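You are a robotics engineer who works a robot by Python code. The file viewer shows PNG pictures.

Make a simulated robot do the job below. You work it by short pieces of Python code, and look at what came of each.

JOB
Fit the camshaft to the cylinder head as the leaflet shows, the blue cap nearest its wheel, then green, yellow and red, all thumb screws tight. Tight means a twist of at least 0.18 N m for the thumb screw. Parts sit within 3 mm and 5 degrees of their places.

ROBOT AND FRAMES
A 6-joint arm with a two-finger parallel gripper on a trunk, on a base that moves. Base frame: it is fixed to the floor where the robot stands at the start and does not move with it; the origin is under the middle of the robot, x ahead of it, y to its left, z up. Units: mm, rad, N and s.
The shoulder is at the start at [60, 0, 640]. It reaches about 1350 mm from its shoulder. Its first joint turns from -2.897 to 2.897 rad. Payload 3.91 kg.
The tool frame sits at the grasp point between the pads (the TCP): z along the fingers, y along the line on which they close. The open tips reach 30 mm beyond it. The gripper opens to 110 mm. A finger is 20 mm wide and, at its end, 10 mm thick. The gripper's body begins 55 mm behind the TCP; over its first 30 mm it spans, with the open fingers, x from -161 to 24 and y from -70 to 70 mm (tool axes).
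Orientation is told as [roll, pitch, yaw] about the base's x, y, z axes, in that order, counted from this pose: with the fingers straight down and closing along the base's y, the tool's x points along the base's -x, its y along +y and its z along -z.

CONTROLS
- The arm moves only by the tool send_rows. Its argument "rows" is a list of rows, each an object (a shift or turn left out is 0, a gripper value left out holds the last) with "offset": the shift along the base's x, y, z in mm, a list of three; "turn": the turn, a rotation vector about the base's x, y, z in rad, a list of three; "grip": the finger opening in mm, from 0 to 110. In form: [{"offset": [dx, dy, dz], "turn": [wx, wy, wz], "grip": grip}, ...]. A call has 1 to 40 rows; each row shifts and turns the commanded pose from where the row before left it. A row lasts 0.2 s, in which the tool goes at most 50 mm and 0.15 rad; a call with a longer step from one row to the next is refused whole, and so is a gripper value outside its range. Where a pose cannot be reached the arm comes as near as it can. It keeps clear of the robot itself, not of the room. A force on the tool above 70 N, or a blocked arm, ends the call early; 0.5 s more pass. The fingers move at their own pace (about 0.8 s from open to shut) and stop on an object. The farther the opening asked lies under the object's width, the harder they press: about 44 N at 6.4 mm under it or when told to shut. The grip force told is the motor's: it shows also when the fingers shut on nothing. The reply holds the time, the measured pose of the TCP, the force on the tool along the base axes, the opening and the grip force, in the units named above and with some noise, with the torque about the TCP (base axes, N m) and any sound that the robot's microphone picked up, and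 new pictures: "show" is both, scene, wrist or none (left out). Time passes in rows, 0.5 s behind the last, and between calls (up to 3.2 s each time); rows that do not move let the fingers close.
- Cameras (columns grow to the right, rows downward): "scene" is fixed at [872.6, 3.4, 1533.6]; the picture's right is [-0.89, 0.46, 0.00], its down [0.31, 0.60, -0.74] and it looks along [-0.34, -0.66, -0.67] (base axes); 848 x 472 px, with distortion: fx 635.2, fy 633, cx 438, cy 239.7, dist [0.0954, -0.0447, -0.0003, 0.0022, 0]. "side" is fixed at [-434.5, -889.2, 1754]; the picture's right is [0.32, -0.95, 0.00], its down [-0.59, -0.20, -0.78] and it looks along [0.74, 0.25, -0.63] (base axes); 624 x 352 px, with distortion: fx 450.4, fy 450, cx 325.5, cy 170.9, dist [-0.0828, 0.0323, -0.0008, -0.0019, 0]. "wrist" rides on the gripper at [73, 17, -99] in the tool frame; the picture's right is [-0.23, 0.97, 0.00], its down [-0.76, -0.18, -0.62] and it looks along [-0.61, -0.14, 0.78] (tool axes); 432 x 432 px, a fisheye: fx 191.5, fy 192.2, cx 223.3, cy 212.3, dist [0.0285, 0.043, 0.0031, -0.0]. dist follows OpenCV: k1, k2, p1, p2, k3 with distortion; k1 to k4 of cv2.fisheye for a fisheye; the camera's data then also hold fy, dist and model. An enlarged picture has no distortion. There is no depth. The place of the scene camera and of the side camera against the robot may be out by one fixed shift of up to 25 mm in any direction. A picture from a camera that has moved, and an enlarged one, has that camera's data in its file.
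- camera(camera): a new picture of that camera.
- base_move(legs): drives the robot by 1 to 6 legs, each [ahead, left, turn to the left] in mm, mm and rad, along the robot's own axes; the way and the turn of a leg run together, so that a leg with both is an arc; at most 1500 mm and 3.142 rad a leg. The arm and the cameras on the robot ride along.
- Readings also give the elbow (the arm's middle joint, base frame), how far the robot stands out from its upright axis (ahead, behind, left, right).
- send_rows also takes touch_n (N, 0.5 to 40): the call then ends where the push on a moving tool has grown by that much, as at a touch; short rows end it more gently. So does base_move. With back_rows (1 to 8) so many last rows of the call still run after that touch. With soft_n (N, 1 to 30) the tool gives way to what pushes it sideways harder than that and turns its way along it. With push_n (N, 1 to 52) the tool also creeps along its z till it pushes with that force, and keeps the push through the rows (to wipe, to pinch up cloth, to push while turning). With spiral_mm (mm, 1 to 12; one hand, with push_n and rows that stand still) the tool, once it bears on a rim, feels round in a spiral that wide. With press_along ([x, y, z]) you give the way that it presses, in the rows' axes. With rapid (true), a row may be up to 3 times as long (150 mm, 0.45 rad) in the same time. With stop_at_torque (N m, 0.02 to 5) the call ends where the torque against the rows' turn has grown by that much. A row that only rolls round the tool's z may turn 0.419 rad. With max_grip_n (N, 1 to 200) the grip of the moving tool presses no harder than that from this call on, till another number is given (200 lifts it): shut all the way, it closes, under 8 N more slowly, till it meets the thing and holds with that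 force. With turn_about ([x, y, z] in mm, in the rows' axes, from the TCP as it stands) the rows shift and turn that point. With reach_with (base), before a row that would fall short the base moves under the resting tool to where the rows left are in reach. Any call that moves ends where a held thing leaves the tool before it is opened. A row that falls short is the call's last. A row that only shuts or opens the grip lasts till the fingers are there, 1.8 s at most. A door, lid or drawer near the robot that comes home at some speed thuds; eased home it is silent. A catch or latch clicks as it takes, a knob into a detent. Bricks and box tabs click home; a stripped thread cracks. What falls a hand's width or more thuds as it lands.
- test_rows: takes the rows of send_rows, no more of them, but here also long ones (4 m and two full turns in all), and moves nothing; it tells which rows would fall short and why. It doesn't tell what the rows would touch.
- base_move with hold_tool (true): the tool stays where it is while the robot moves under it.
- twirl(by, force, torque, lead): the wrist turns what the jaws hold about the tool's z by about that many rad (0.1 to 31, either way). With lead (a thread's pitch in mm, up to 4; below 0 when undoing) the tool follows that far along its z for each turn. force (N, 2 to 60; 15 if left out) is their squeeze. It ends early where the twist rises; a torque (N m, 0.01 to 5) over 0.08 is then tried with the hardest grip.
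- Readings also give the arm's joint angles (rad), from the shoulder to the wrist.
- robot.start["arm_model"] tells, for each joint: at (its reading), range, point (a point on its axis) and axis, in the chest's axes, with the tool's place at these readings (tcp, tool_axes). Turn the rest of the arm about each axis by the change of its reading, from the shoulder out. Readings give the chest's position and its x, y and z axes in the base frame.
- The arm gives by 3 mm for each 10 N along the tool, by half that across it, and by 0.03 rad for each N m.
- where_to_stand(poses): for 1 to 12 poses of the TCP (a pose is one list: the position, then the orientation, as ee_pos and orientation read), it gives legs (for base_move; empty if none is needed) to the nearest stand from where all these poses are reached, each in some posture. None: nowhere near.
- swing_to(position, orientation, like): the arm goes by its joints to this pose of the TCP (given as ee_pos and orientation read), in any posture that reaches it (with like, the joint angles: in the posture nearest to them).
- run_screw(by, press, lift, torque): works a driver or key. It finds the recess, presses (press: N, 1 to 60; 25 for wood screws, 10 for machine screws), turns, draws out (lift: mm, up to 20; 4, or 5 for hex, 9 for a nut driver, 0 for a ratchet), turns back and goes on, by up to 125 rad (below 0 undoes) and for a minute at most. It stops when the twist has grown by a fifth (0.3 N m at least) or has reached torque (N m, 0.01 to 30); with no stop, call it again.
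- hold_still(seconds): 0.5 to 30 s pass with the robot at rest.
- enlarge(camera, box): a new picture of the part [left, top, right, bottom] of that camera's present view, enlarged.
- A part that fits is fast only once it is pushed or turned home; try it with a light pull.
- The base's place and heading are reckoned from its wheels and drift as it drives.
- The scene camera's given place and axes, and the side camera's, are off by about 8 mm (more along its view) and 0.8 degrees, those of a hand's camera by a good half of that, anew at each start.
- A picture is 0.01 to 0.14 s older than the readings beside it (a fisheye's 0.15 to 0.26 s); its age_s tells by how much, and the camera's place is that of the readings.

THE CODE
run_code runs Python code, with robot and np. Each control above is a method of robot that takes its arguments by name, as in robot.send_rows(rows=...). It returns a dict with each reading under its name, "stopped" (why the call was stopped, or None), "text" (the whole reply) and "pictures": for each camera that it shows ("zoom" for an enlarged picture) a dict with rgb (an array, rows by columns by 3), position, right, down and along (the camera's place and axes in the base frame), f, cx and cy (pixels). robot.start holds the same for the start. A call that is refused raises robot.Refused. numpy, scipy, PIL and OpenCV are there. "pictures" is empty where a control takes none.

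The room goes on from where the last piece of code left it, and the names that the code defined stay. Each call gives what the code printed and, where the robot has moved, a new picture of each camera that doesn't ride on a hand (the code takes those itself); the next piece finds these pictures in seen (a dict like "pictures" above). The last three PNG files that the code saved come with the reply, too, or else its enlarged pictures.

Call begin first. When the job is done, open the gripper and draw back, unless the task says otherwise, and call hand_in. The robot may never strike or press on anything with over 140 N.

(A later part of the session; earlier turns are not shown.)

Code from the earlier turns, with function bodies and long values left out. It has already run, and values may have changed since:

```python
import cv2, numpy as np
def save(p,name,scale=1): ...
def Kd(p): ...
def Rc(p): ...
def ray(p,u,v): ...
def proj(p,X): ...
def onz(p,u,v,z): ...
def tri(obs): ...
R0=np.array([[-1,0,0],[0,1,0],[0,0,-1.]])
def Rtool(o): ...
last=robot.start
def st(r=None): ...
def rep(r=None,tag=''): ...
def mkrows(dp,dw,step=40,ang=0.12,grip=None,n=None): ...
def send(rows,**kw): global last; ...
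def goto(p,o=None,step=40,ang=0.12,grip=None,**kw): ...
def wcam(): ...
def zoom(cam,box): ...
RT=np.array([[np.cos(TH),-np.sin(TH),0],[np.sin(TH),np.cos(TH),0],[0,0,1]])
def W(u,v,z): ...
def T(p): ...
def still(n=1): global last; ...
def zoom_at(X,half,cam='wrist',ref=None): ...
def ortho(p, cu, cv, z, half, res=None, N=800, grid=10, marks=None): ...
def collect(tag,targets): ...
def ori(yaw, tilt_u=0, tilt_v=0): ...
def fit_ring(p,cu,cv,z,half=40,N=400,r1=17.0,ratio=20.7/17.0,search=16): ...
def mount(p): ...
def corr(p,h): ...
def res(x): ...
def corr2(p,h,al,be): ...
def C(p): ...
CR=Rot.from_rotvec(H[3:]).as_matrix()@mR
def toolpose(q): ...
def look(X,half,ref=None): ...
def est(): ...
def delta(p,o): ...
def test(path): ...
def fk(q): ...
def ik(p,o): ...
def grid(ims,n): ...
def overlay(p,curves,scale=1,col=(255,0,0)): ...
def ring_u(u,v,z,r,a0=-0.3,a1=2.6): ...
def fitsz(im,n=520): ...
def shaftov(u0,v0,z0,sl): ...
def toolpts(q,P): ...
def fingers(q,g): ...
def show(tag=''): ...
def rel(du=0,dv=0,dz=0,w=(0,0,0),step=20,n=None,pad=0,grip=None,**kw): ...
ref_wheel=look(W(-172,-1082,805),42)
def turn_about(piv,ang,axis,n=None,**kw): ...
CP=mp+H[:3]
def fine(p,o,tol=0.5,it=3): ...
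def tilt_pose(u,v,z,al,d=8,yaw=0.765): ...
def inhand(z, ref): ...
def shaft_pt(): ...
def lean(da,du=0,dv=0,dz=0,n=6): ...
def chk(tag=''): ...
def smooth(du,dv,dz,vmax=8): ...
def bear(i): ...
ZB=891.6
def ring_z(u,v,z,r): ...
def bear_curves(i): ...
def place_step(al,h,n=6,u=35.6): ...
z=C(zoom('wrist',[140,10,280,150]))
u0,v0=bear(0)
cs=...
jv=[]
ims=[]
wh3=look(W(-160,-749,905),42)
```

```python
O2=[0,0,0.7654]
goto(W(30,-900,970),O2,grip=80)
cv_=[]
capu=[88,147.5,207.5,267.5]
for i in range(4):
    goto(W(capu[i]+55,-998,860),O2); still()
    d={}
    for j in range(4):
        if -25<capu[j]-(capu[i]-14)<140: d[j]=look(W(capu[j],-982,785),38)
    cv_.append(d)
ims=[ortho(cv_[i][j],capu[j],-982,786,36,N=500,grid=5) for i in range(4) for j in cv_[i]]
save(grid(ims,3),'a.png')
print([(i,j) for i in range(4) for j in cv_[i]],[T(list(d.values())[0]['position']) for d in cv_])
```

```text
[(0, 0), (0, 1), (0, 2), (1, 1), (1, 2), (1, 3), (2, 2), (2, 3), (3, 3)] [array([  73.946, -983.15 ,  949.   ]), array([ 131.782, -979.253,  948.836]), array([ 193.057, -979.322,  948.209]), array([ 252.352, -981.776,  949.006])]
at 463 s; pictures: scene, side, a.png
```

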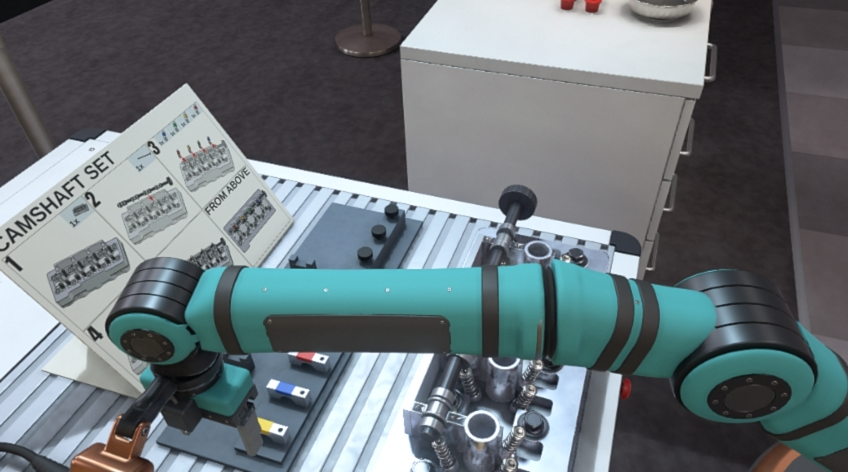

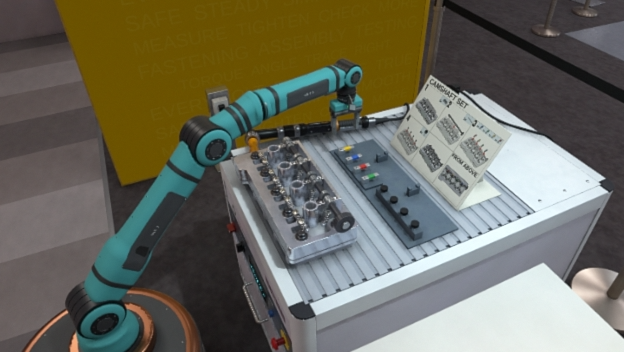

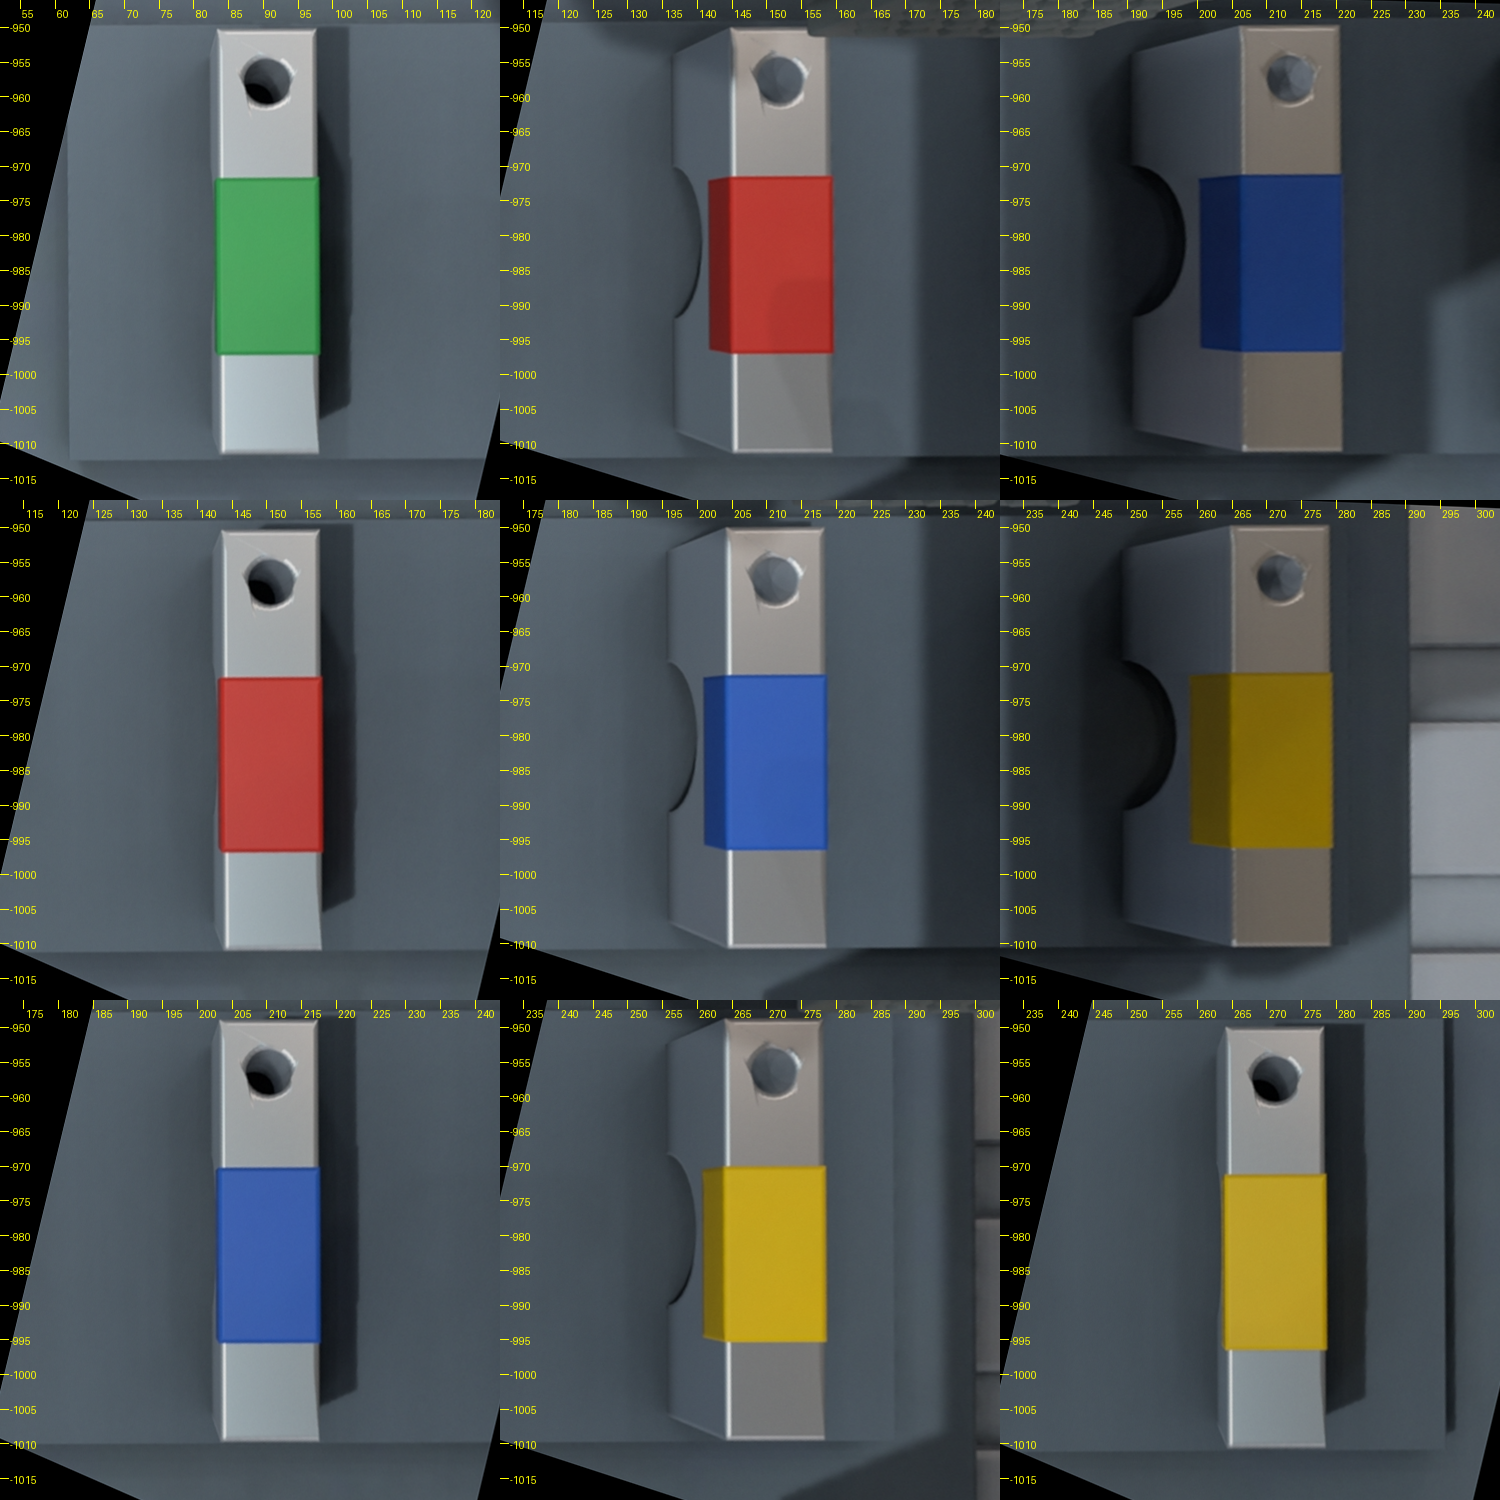

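```python
CAP={'green':(90.2,-980.7),'red':(150.3,-980.5),'blue':(210.2,-980.2),'yellow':(270.4,-980.0)}
def pick_cap(name):
    u,v=CAP[name]
    goto(W(u,v,850),O2,grip=72)
    goto(W(u,v,825),O2,step=12)
    goto(W(u,v,804.5),O2,step=5,touch_n=6)
    fine(W(u,v,804.5),O2,tol=0.6,it=3); show('at cap')
    send([{'grip':0}],max_grip_n=200); still(); p,o=show('closed')
    za=zoom('wrist',[165,130,285,250])
    rel(0,0,8,n=4,touch_n=12); show('lift')
    rel(0,0,22,n=5); still(); show('lift')
    zb=zoom('wrist',[165,130,285,250])
    return za,zb,p
za,zb,pg=pick_cap('blue')
save(grid([za['rgb'],zb['rgb']],2),'a.png',1.8)
save(robot.enlarge(camera='scene',box=[235,330,335,420])['pictures']['zoom'],'b.png')
```

```text
at cap T [ 209.832 -980.02   804.551] o [0.001 0.002 0.766] F [0.624 0.511 0.3  ] M [-0.014 -0.014  0.02 ] g 72.3 0.0 stop None t 468.3
closed T [ 209.717 -980.015  803.874] o [-0.001  0.001  0.766] F [ 0.076 -0.21   1.7  ] M [ 0.    -0.014 -0.01 ] g 59.0 44.2 stop None t 469.9
lift T [ 208.969 -982.018  811.689] o [-0.001  0.     0.766] F [-0.359  0.203 -0.6  ] M [ 0.008 -0.021  0.02 ] g 59.0 44.0 stop None t 471.2
lift T [ 210.443 -980.557  834.806] o [-0.     0.     0.767] F [ 0.982  0.308 -0.4  ] M [-0.021  0.007 -0.03 ] g 59.0 44.0 stop None t 473.2
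at 473 s; pictures: scene, side, a.png, b.png
```

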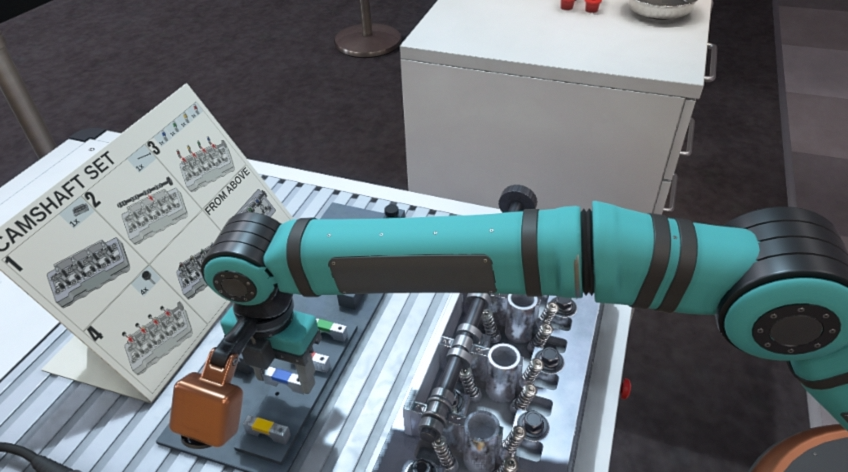

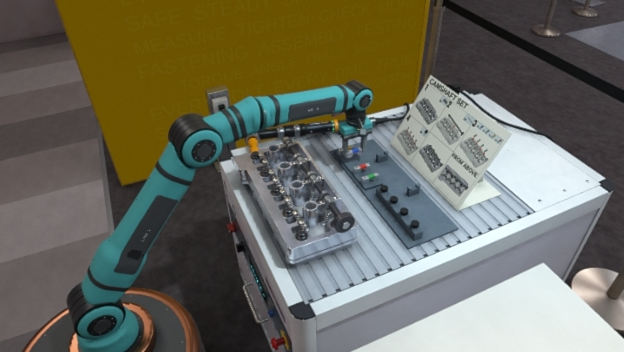

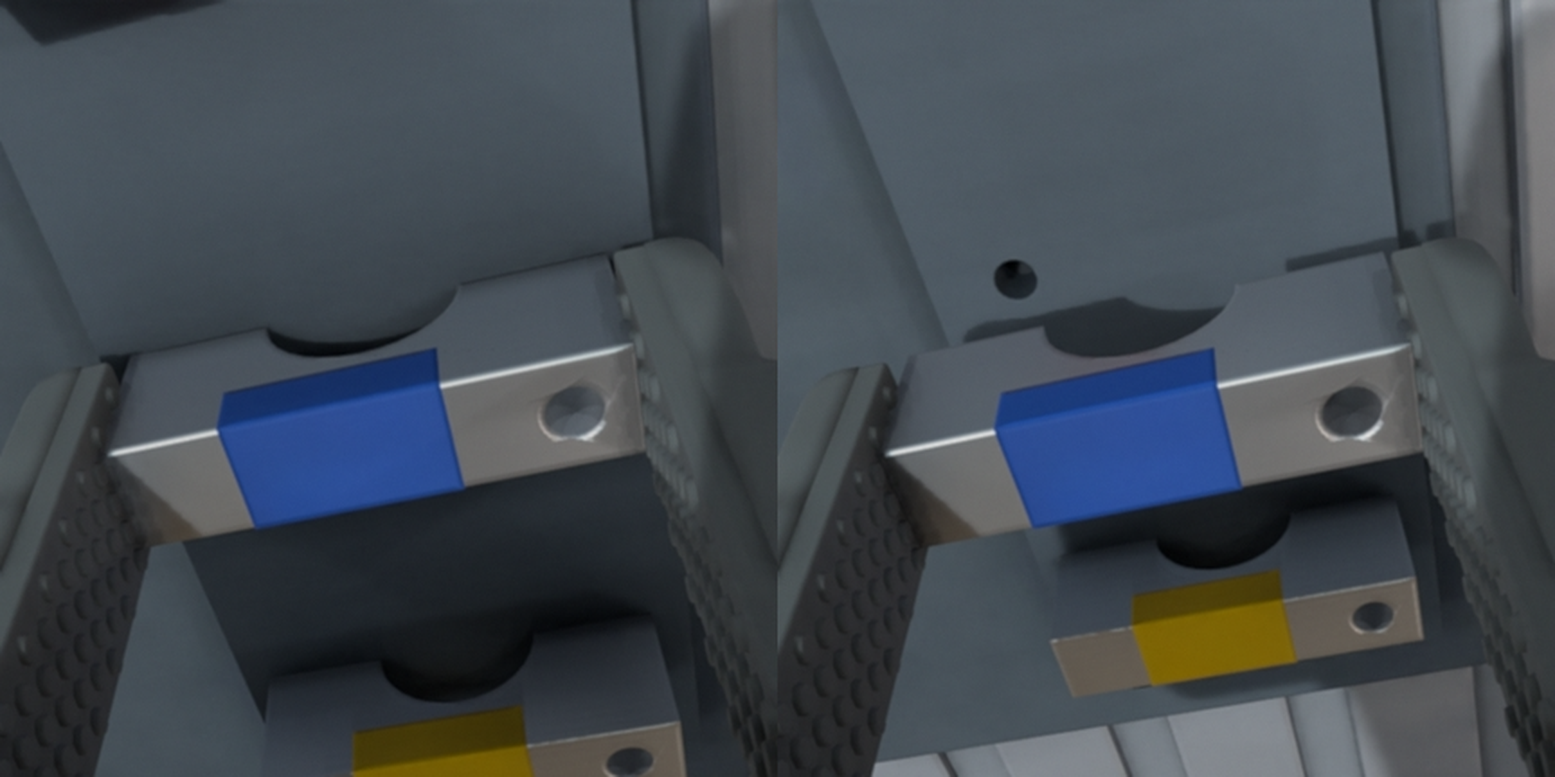

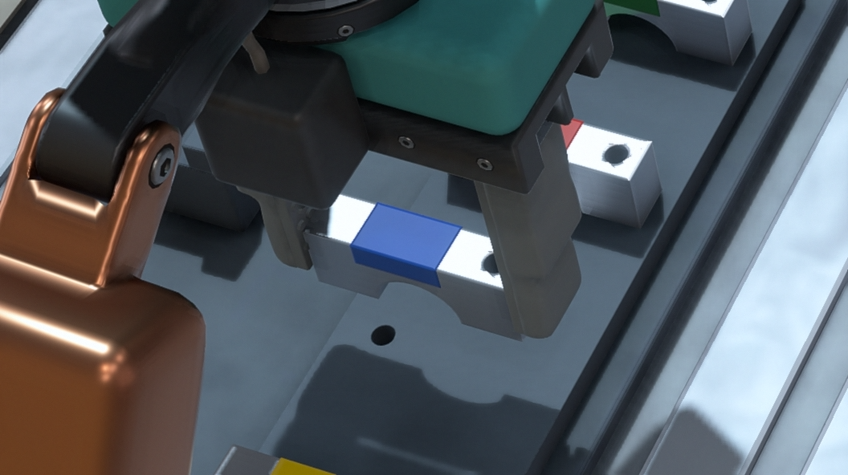

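```python
ZB=892.6
def in_tool(p):
    # the picture with its camera placed in a frame where tool = (0,0,0), u=-x, v=y, z=-z
    q=dict(p); M=RT@R0
    q['position']=M@CP; Rm=M@CR
    q['right'],q['down'],q['along']=Rm.T
    return q
def cap_curves(u,v,zb,yaw=0):
    R2=np.array([[np.cos(yaw),-np.sin(yaw)],[np.sin(yaw),np.cos(yaw)]])
    P=lambda a,b,z: W(*(R2@[a,b]+[u,v]),z)
    w=6.75;L=29.7;h=21.5
    cs=[np.array([P(-w,-L,zb+h),P(-w,L,zb+h),P(w,L,zb+h),P(w,-L,zb+h),P(-w,-L,zb+h),P(-w,-L,zb),P(-w,-12.3,zb)]),np.array([P(-w,12.3,zb),P(-w,L,zb),P(-w,L,zb+h)])]
    cs.append(np.array([P(-w,12.3*np.cos(a),zb+12.3*np.sin(a)) for a in np.linspace(0,np.pi,20)]))
    cs.append(np.array([P(3.3*np.cos(a),22+3.3*np.sin(a),zb+h) for a in np.linspace(0,2*np.pi,30)]))
    return cs
def over_bearing(i,z=955):
    u,v=bear(i)
    p=T(est()[0])
    goto(W(p[0],p[1],900),O2,step=25)
    goto(W(p[0],-900,985),O2,step=30)
    goto(W(u,v,985),O2,step=30)
    goto(W(u,v,z),O2,step=10); still()
over_bearing(0); show()
zc=zoom('wrist',[175,125,275,225])
save(grid([overlay(in_tool(zc),cap_curves(0,0,-35.4),2),overlay(C(zc),bear_curves(0),2)],2),'a.png')
save(grid([ortho(in_tool(zc),0,0,-13.9,36,N=720,grid=5),ortho(C(zc),*bear(0),ZB,36,N=720,grid=5,marks=[(bear(0)[0],bear(0)[1]+s*22,2.7) for s in(-1,1)])],2),'b.png')
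```

```text
T [ -61.743 -749.147  954.811] o [0.001 0.001 0.758] F [-0.609 -1.076 -0.9  ] M [ 0.014  0.014 -0.03 ] g 59.0 44.2 stop None t 480.0
at 480 s; pictures: scene, side, a.png, b.png
```

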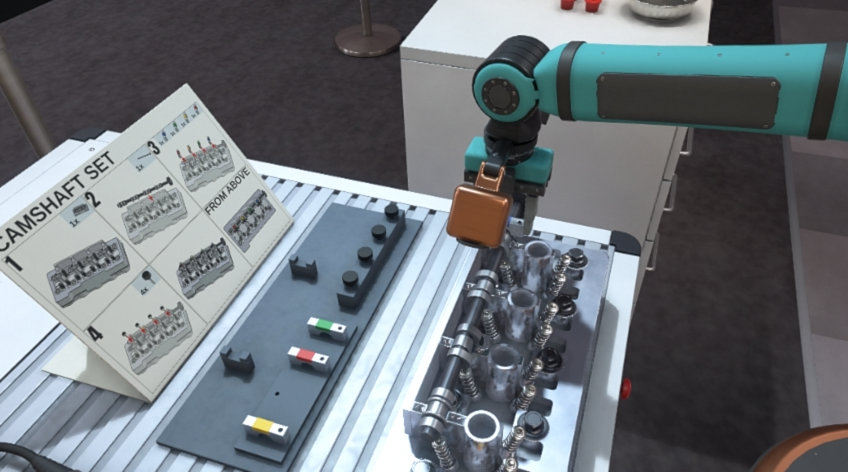

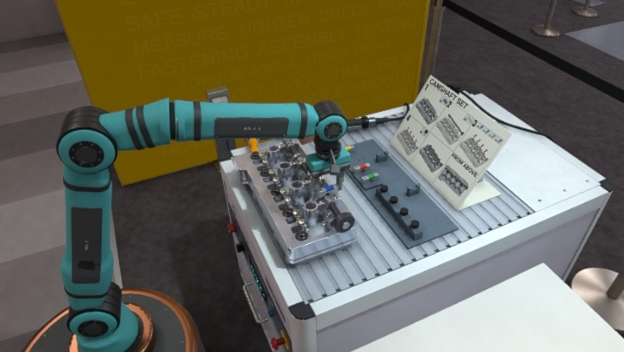

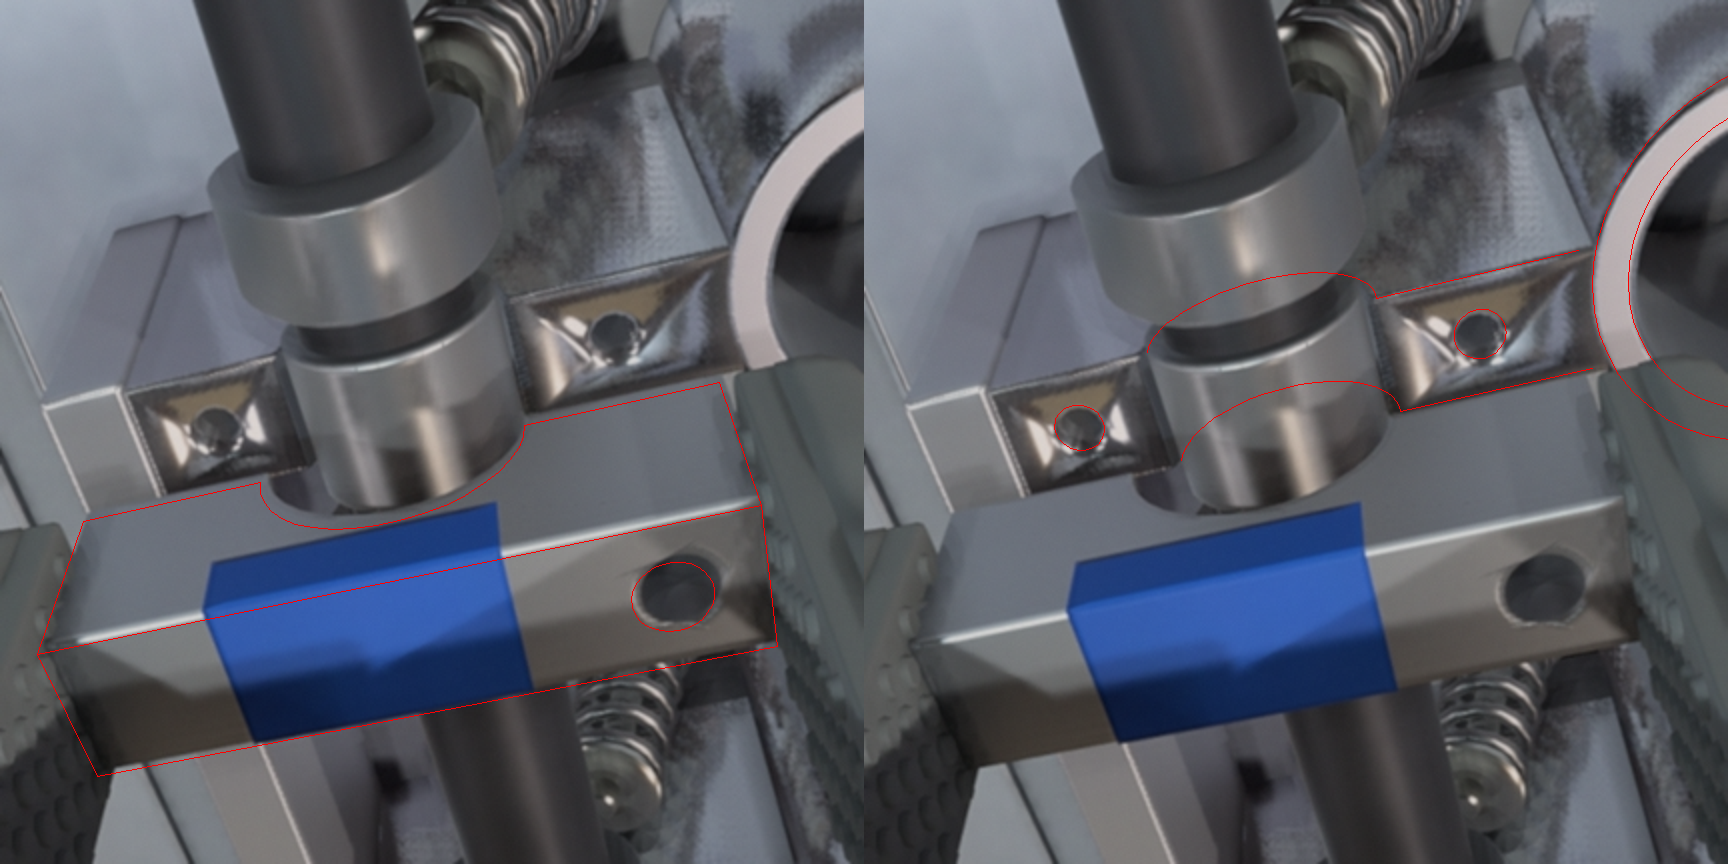

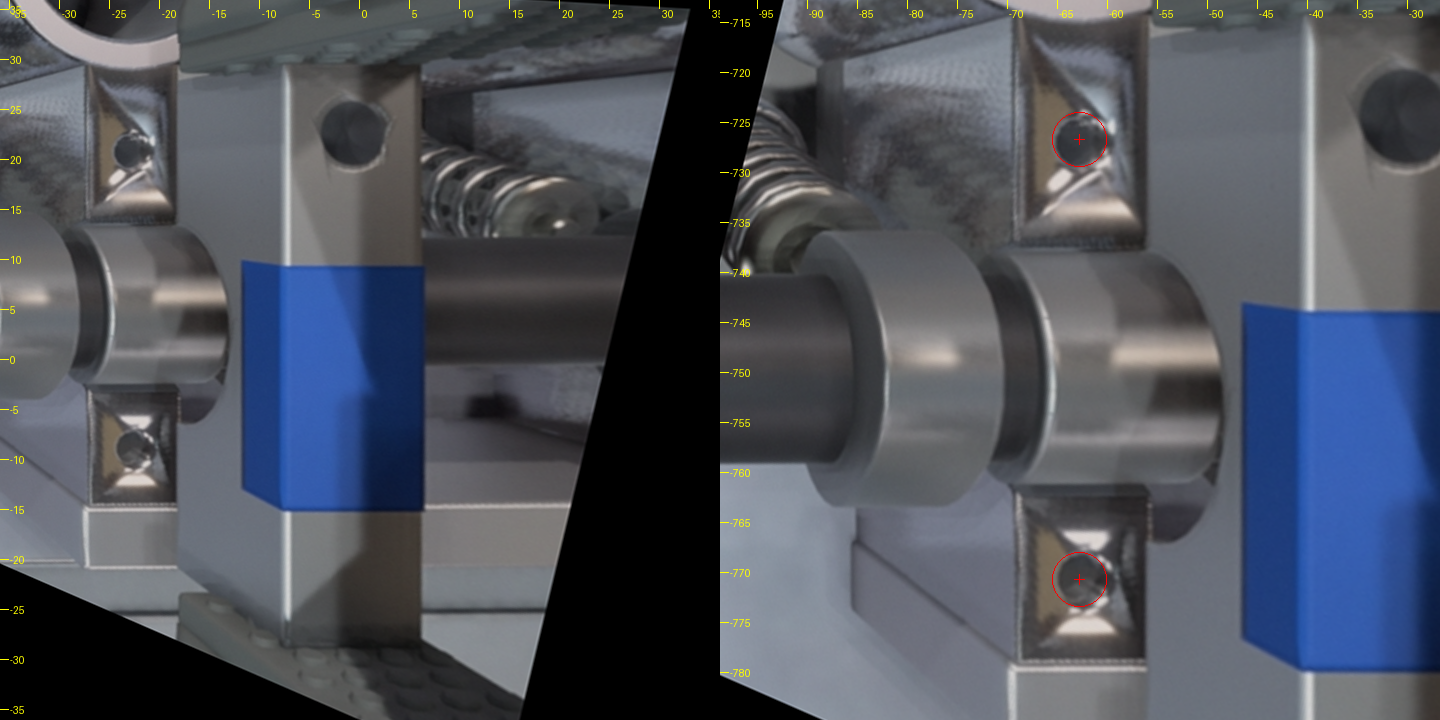

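```python
u,v=bear(0); tu,tv_=u-0.1,v-0.2
goto(W(tu,tv_,944),O2,step=4,touch_n=4); show()
fine(W(tu,tv_,941),O2,tol=0.4,it=4); show()
def creep_down(tu,tv_,zend,dz=1.5,fmax=3.5,o=None):
    for k in range(30):
        p=T(est()[0])
        if p[2]<=zend: break
        rel(np.clip((tu-p[0])*0.6,-.6,.6),np.clip((tv_-p[1])*0.6,-.6,.6),-dz,n=2); 
        p,_=show('dn')
        if last['wrist_force'][2]>fmax: break
    return p
p=creep_down(tu,tv_,926)
zc=zoom('wrist',[175,135,275,235]); save(overlay(C(zc),bear_curves(0),2),'a.png')
```

```text
T [ -62.791 -748.979  944.555] o [0.001 0.001 0.767] F [ 0.515 -0.765  0.2  ] M [ 0.    0.   -0.01] g 59.0 44.1 stop None t 481.1
 T [ -63.415 -749.575  940.865] o [-0.005 -0.002  0.765] F [ 0.221 -0.348 -0.7  ] M [ 0.008 -0.021  0.03 ] g 59.0 44.1 stop None t 483.7
dn T [ -62.185 -747.66   938.691] o [-0.004 -0.002  0.767] F [-0.141 -0.004 -0.6  ] M [0.021 0.008 0.01 ] g 59.0 44.2 stop None t 484.6
dn T [ -63.475 -749.867  938.574] o [-0.006 -0.002  0.766] F [-0.631 -0.228 -1.4  ] M [-0.014 -0.    -0.01 ] g 59.0 44.1 stop None t 485.3
dn T [ -63.331 -748.293  936.787] o [-0.009 -0.003  0.766] F [ 1.149 -0.678  0.9  ] M [-0.112 -0.045  0.02 ] g 59.0 43.1 stop None t 486.2
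dn T [ -63.262 -747.633  936.512] o [-0.009 -0.     0.765] F [-1.026 -1.37   3.9  ] M [-0.12   0.004 -0.04 ] g 59.0 43.9 stop None t 486.7
at 487 s; pictures: scene, side, a.png
```

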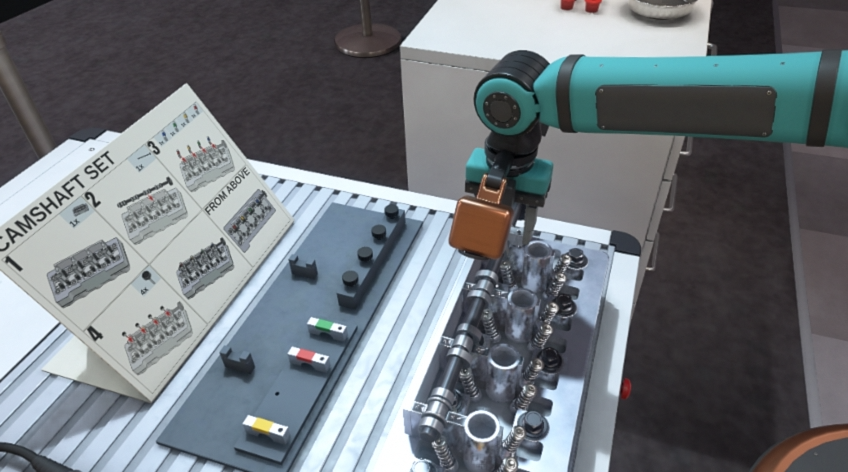

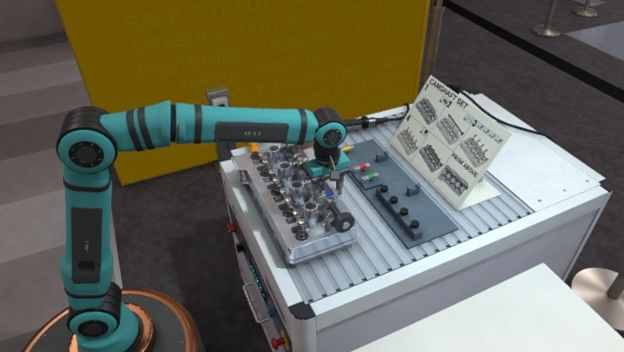

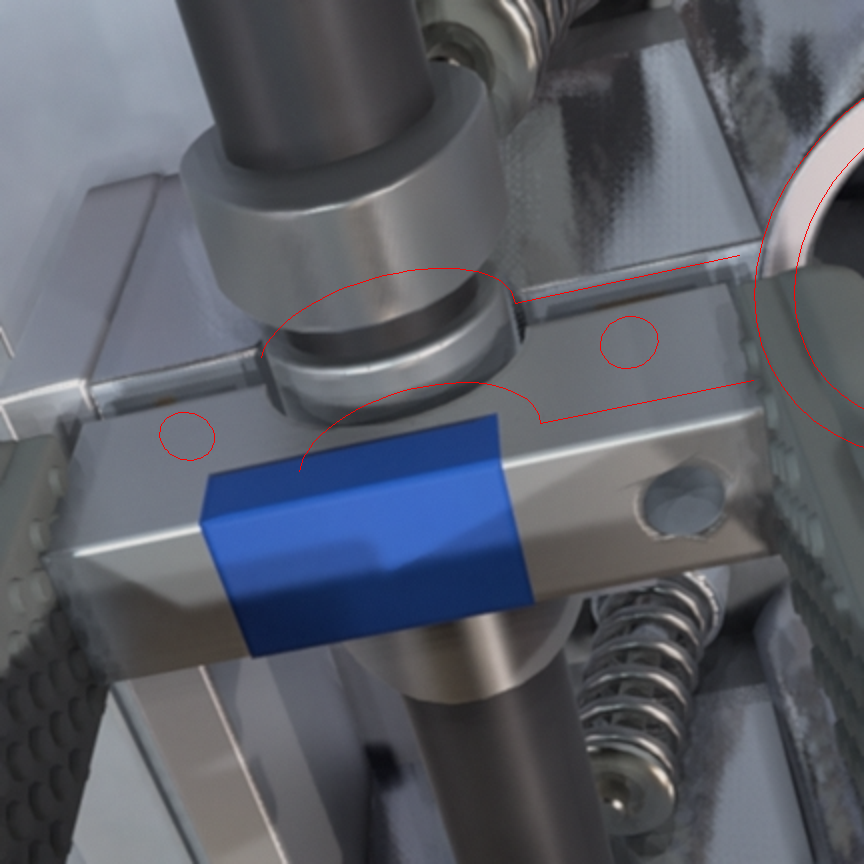

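```python
r=send([{}]*5,push_n=10,spiral_mm=2); print(r['text'])
show()
zc=zoom('wrist',[175,135,275,235]); save(overlay(C(zc),bear_curves(0),2),'a.png')
```

```text
clock: 488.9
ee_pos: [471.2, -587.6, 929.9]
orientation: [0.007, 0.004, 0.763]
wrist_force: [0.4, 0.5, 2.0]
mean force: [-0.5, -1.33, 5.66]
moment: [-0.01, -0.05, 0.01]
grip_width: 59.0
grasp_force: 44.0
joint angles: [0.96, 0.208, 0.0, 1.58, -0.003, 1.353, -1.723]
elbow: [154.4, -136.2, 1210.3]
joints allow a turn about the tool's z of: [4.712, -1.222]
the tool went since the first touch: [0.8, -1.3, -6.1]
robot x, y, heading: [-0.7, 1.6, 0.004]
stands out: [616.0, 305.0, 305.0, 652.0]
chest position: [63.2, -2.3, 640.1]
chest axes: [[1.0, 0.0002, -0.0034], [-0.0001, 1.0, 0.0043], [0.0034, -0.0043, 1.0]]
stopped in row 5: it sank and bears again, or is held from two sides; the commanded pose is now the measured one
 T [ -62.883 -749.385  930.218] o [0.006 0.004 0.763] F [0.634 0.087 2.   ] M [-0.042 -0.029  0.01 ] g 59.0 44.0 stop stopped in row 5: it sank and bears again, or is held from two sides; the commanded pose is now the measured one t 488.9
at 489 s; pictures: scene, side, a.png
```

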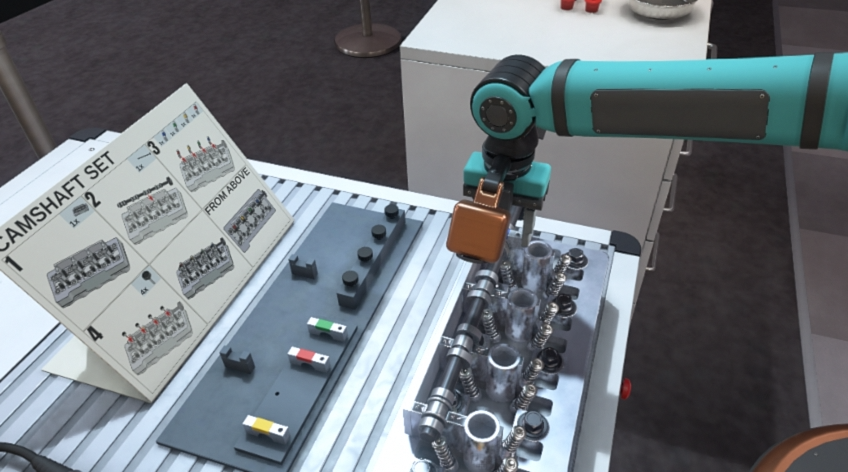

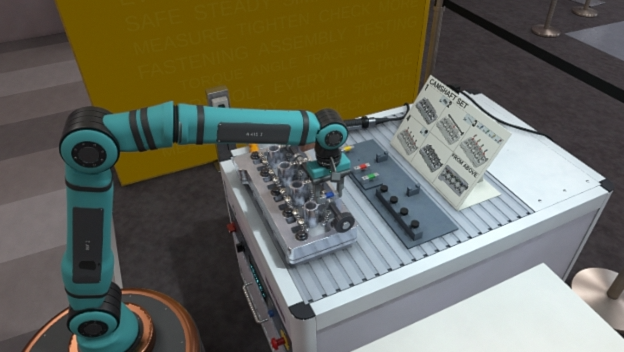

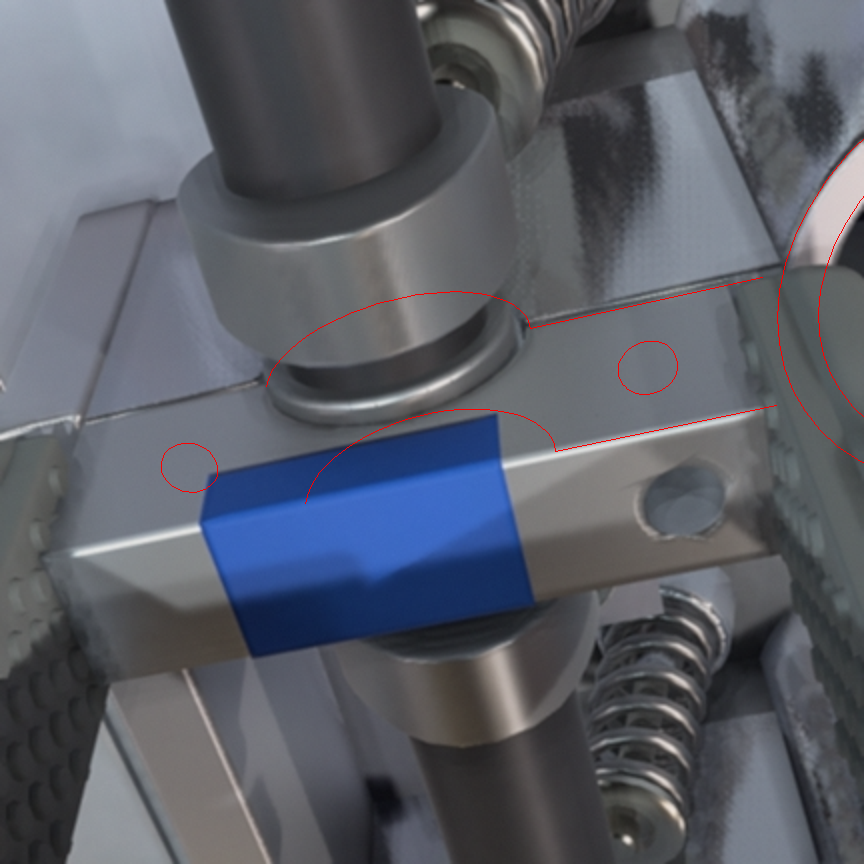

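```python
for i in range(5):
    rel(0,0,-1.0); still(); show('press')
    if last['wrist_force'][2]>10: break
def joint_view(i):
    u,v=bear(i)
    a=look(W(u-4,v-21,ZB),13); b=look(W(u-4,v+21,ZB),13)
    return grid([ortho(a,u-5,v-21,ZB,12,N=600,grid=2),ortho(b,u-5,v+21,ZB,12,N=600,grid=2)],2)
save(joint_view(0),'a.png')
```

```text
press T [ -62.882 -749.054  929.628] o [0.003 0.005 0.762] F [-0.243 -1.562  3.1  ] M [-0.071 -0.002  0.   ] g 59.0 44.1 stop None t 490.0
press T [ -62.953 -749.099  929.618] o [0.003 0.003 0.763] F [0.102 1.559 5.7  ] M [-0.034 -0.036  0.   ] g 59.0 43.9 stop None t 490.8
press T [ -62.966 -749.136  929.642] o [0.003 0.003 0.763] F [1.657 1.598 8.2  ] M [-0.048 -0.051  0.03 ] g 59.0 44.1 stop None t 491.7
press T [ -62.96  -749.142  929.64 ] o [0.003 0.003 0.763] F [ 1.813  1.036 10.3  ] M [-0.012 -0.071 -0.01 ] g 59.0 44.1 stop None t 492.6
at 493 s; pictures: scene, side, a.png
```

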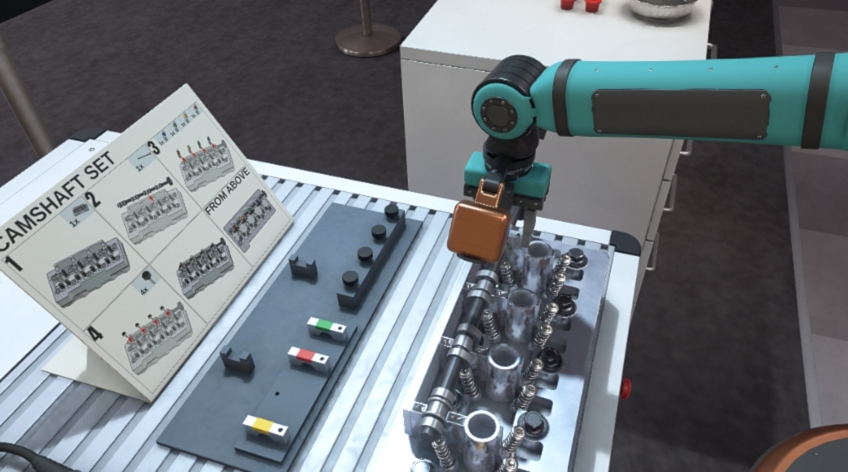

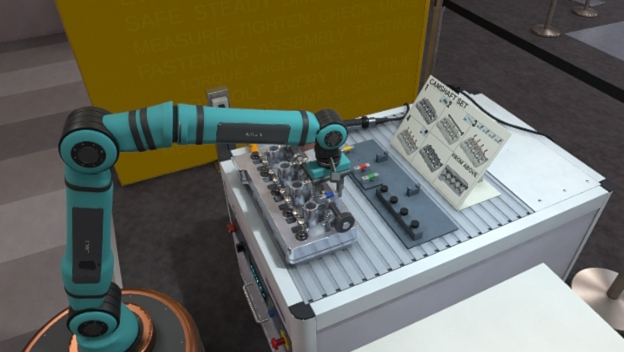

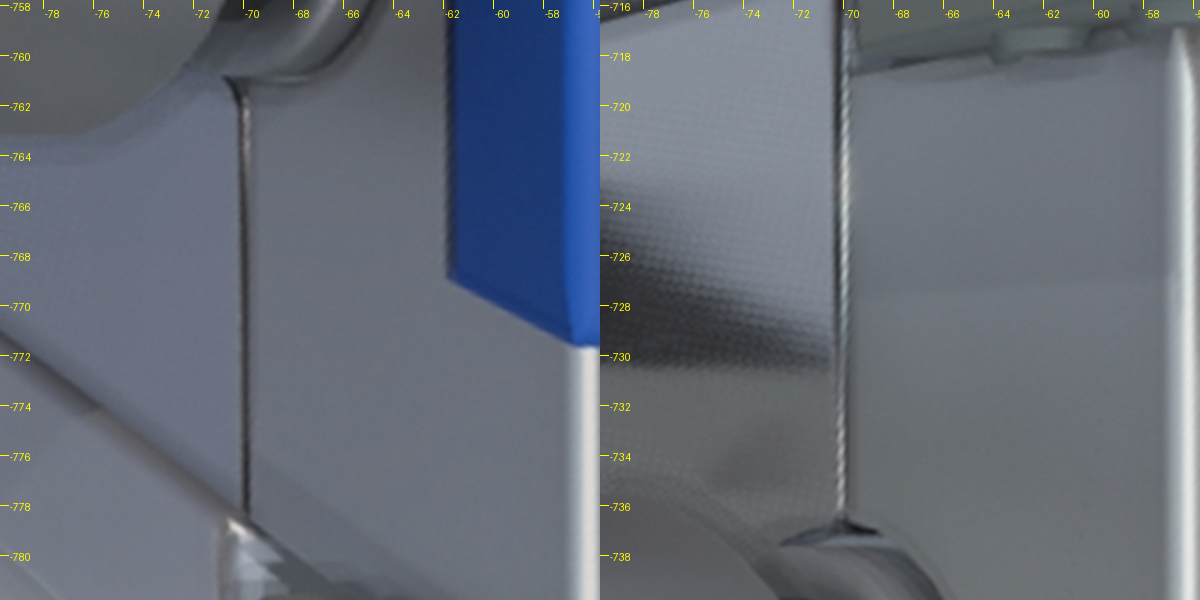

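```python
rel(0,0,2.5); show()
rel(-0.15,0,0,w=(0,0,0.006),n=1); still(); show()
j=joint_view(0)
def release_cap():
    send([{'grip':68}]); show('open')
    rel(0,0,35,step=8)
def check_cap(i):
    u,v=bear(i)
    goto(W(u+69.5,v+22-18.2,975),O2); still()
    z=look(W(u,v+5,905),38); z2=look(W(u,v+22,905),10)
    print('cam',T(z['position']))
    return grid([ortho(z,u,v,ZB+21.7,36,N=600,grid=5,marks=[(u,v+22,3.3),(u,v)]),ortho(z2,u,v+22,ZB+21.7,9,N=600,grid=2,marks=[(u-.12,v+22,3.3)])],2)
release_cap()
save(np.vstack([j,check_cap(0)]),'a.png')
```

```text
T [ -62.993 -749.154  929.634] o [0.003 0.003 0.763] F [1.367 1.874 7.1  ] M [-0.063 -0.037  0.01 ] g 59.0 44.0 stop None t 493.0
 T [ -63.172 -750.357  930.159] o [0.001 0.003 0.773] F [-0.863  0.544  2.9  ] M [-0.034 -0.036 -0.03 ] g 59.0 44.1 stop None t 494.2
open T [ -63.123 -748.701  929.014] o [0.004 0.002 0.771] F [-0.134 -0.286 -0.6  ] M [0.014 0.    0.   ] g 67.7 0.0 stop None t 494.7
cam [ -63.753 -727.121 1063.769]
at 498 s; pictures: scene, side, a.png
```

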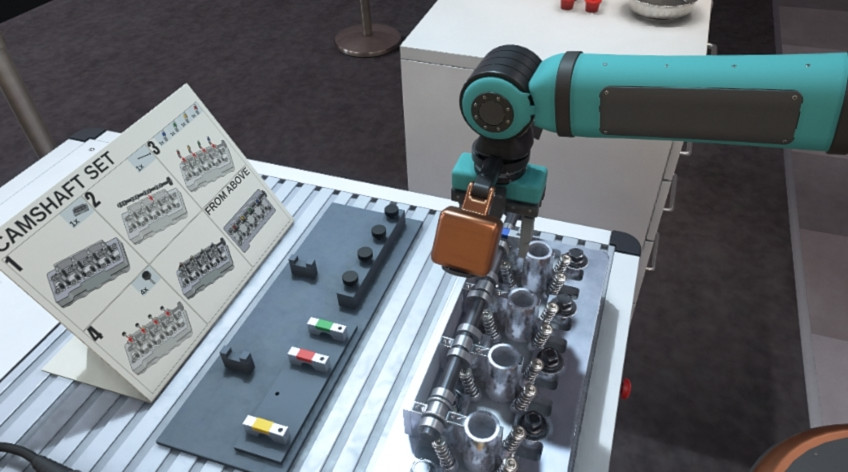

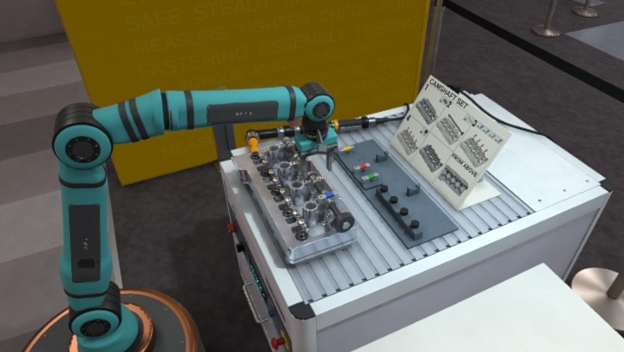

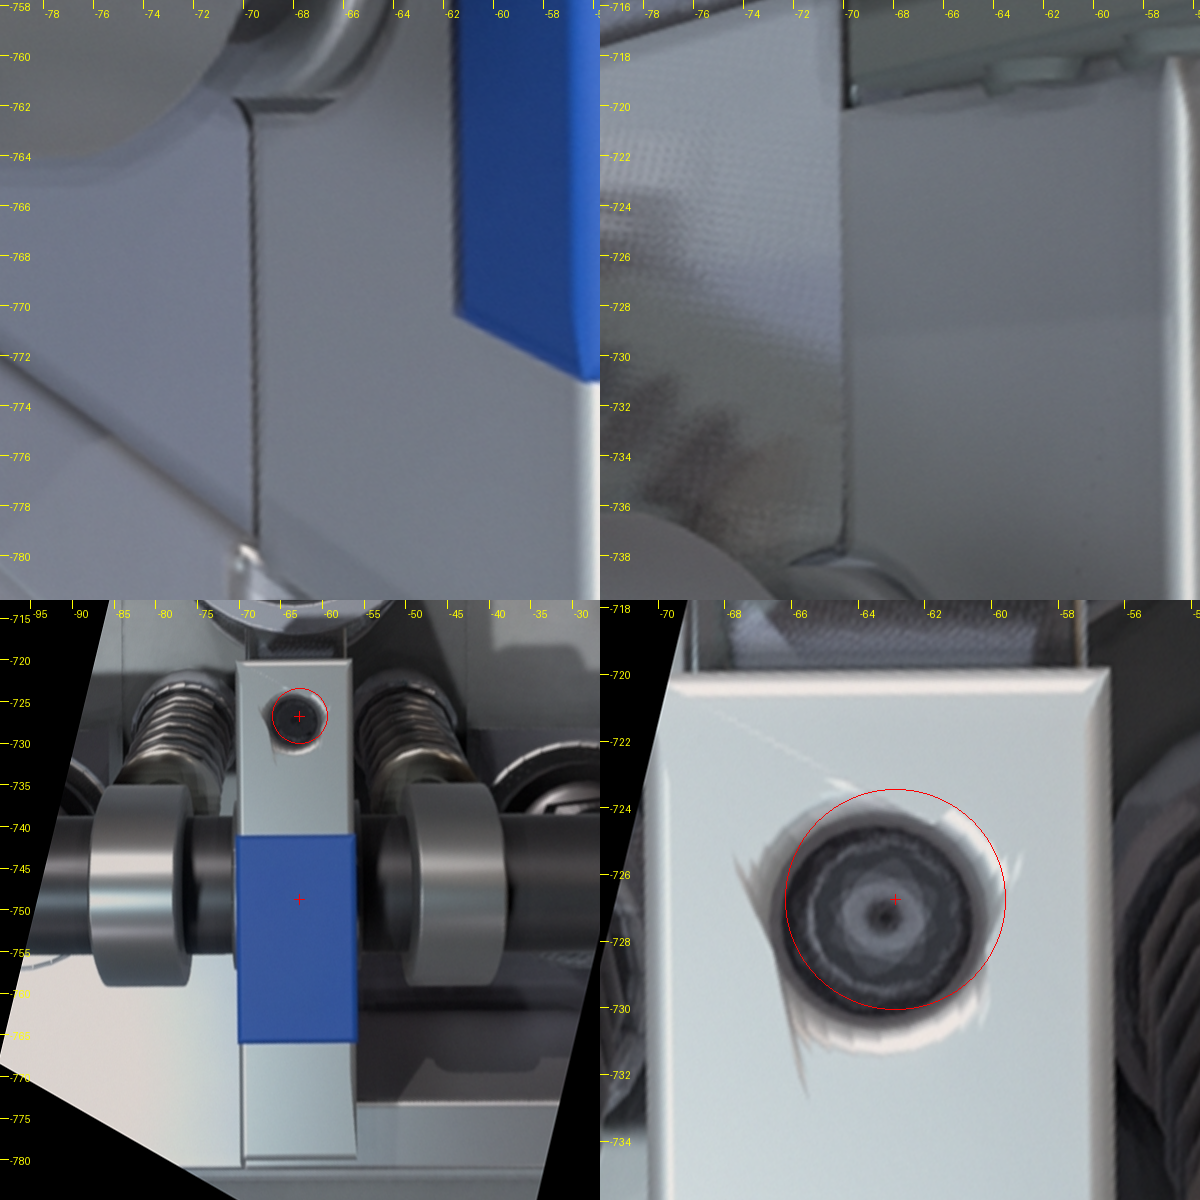

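```python
def to_tray(u):
    p=T(est()[0])
    if p[2]<975: goto(W(p[0],p[1],985),O2,step=20)
    goto(W(u,-900,985),O2,step=35)
    goto(W(u,-975,900),O2,step=35)
def fetch_cap(name,i):
    to_tray(CAP[name][0])
    za,zb,pg=pick_cap(name)
    over_bearing(i); show('hover')
    zc=zoom('wrist',[175,125,275,225])
    save(grid([ortho(in_tool(zc),0,0,-15,36,N=720,grid=5,marks=[(0,22,3.3)]),ortho(C(zc),*bear(i),ZB,36,N=720,grid=5,marks=[(bear(i)[0],bear(i)[1]+s*22,2.7) for s in(-1,1)])],2),'b.png')
fetch_cap('green',1)
```

```text
at cap T [  89.985 -980.324  804.402] o [ 0.    -0.001  0.765] F [-1.044 -0.663  0.   ] M [-0.028 -0.029  0.01 ] g 71.6 0.2 stop None t 506.8
closed T [  90.332 -981.223  803.619] o [ 0.001 -0.001  0.764] F [0.489 0.225 1.6  ] M [-0.029  0.028 -0.02 ] g 58.7 43.7 stop None t 508.3
lift T [  91.344 -980.047  812.751] o [ 0.001 -0.     0.765] F [ 0.438 -0.555 -1.2  ] M [ 0.007 -0.007 -0.01 ] g 58.7 43.9 stop None t 510.1
lift T [  91.059 -981.378  833.795] o [0.002 0.001 0.764] F [ 0.968  0.873 -0.3  ] M [-0.014 -0.014  0.02 ] g 58.7 44.3 stop None t 512.1
hover T [  40.025 -747.563  954.432] o [-0.003  0.006  0.764] F [-0.283 -0.007 -0.3  ] M [-0.007 -0.007 -0.02 ] g 58.7 44.2 stop None t 518.1
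at 518 s; pictures: scene, side, b.png
```

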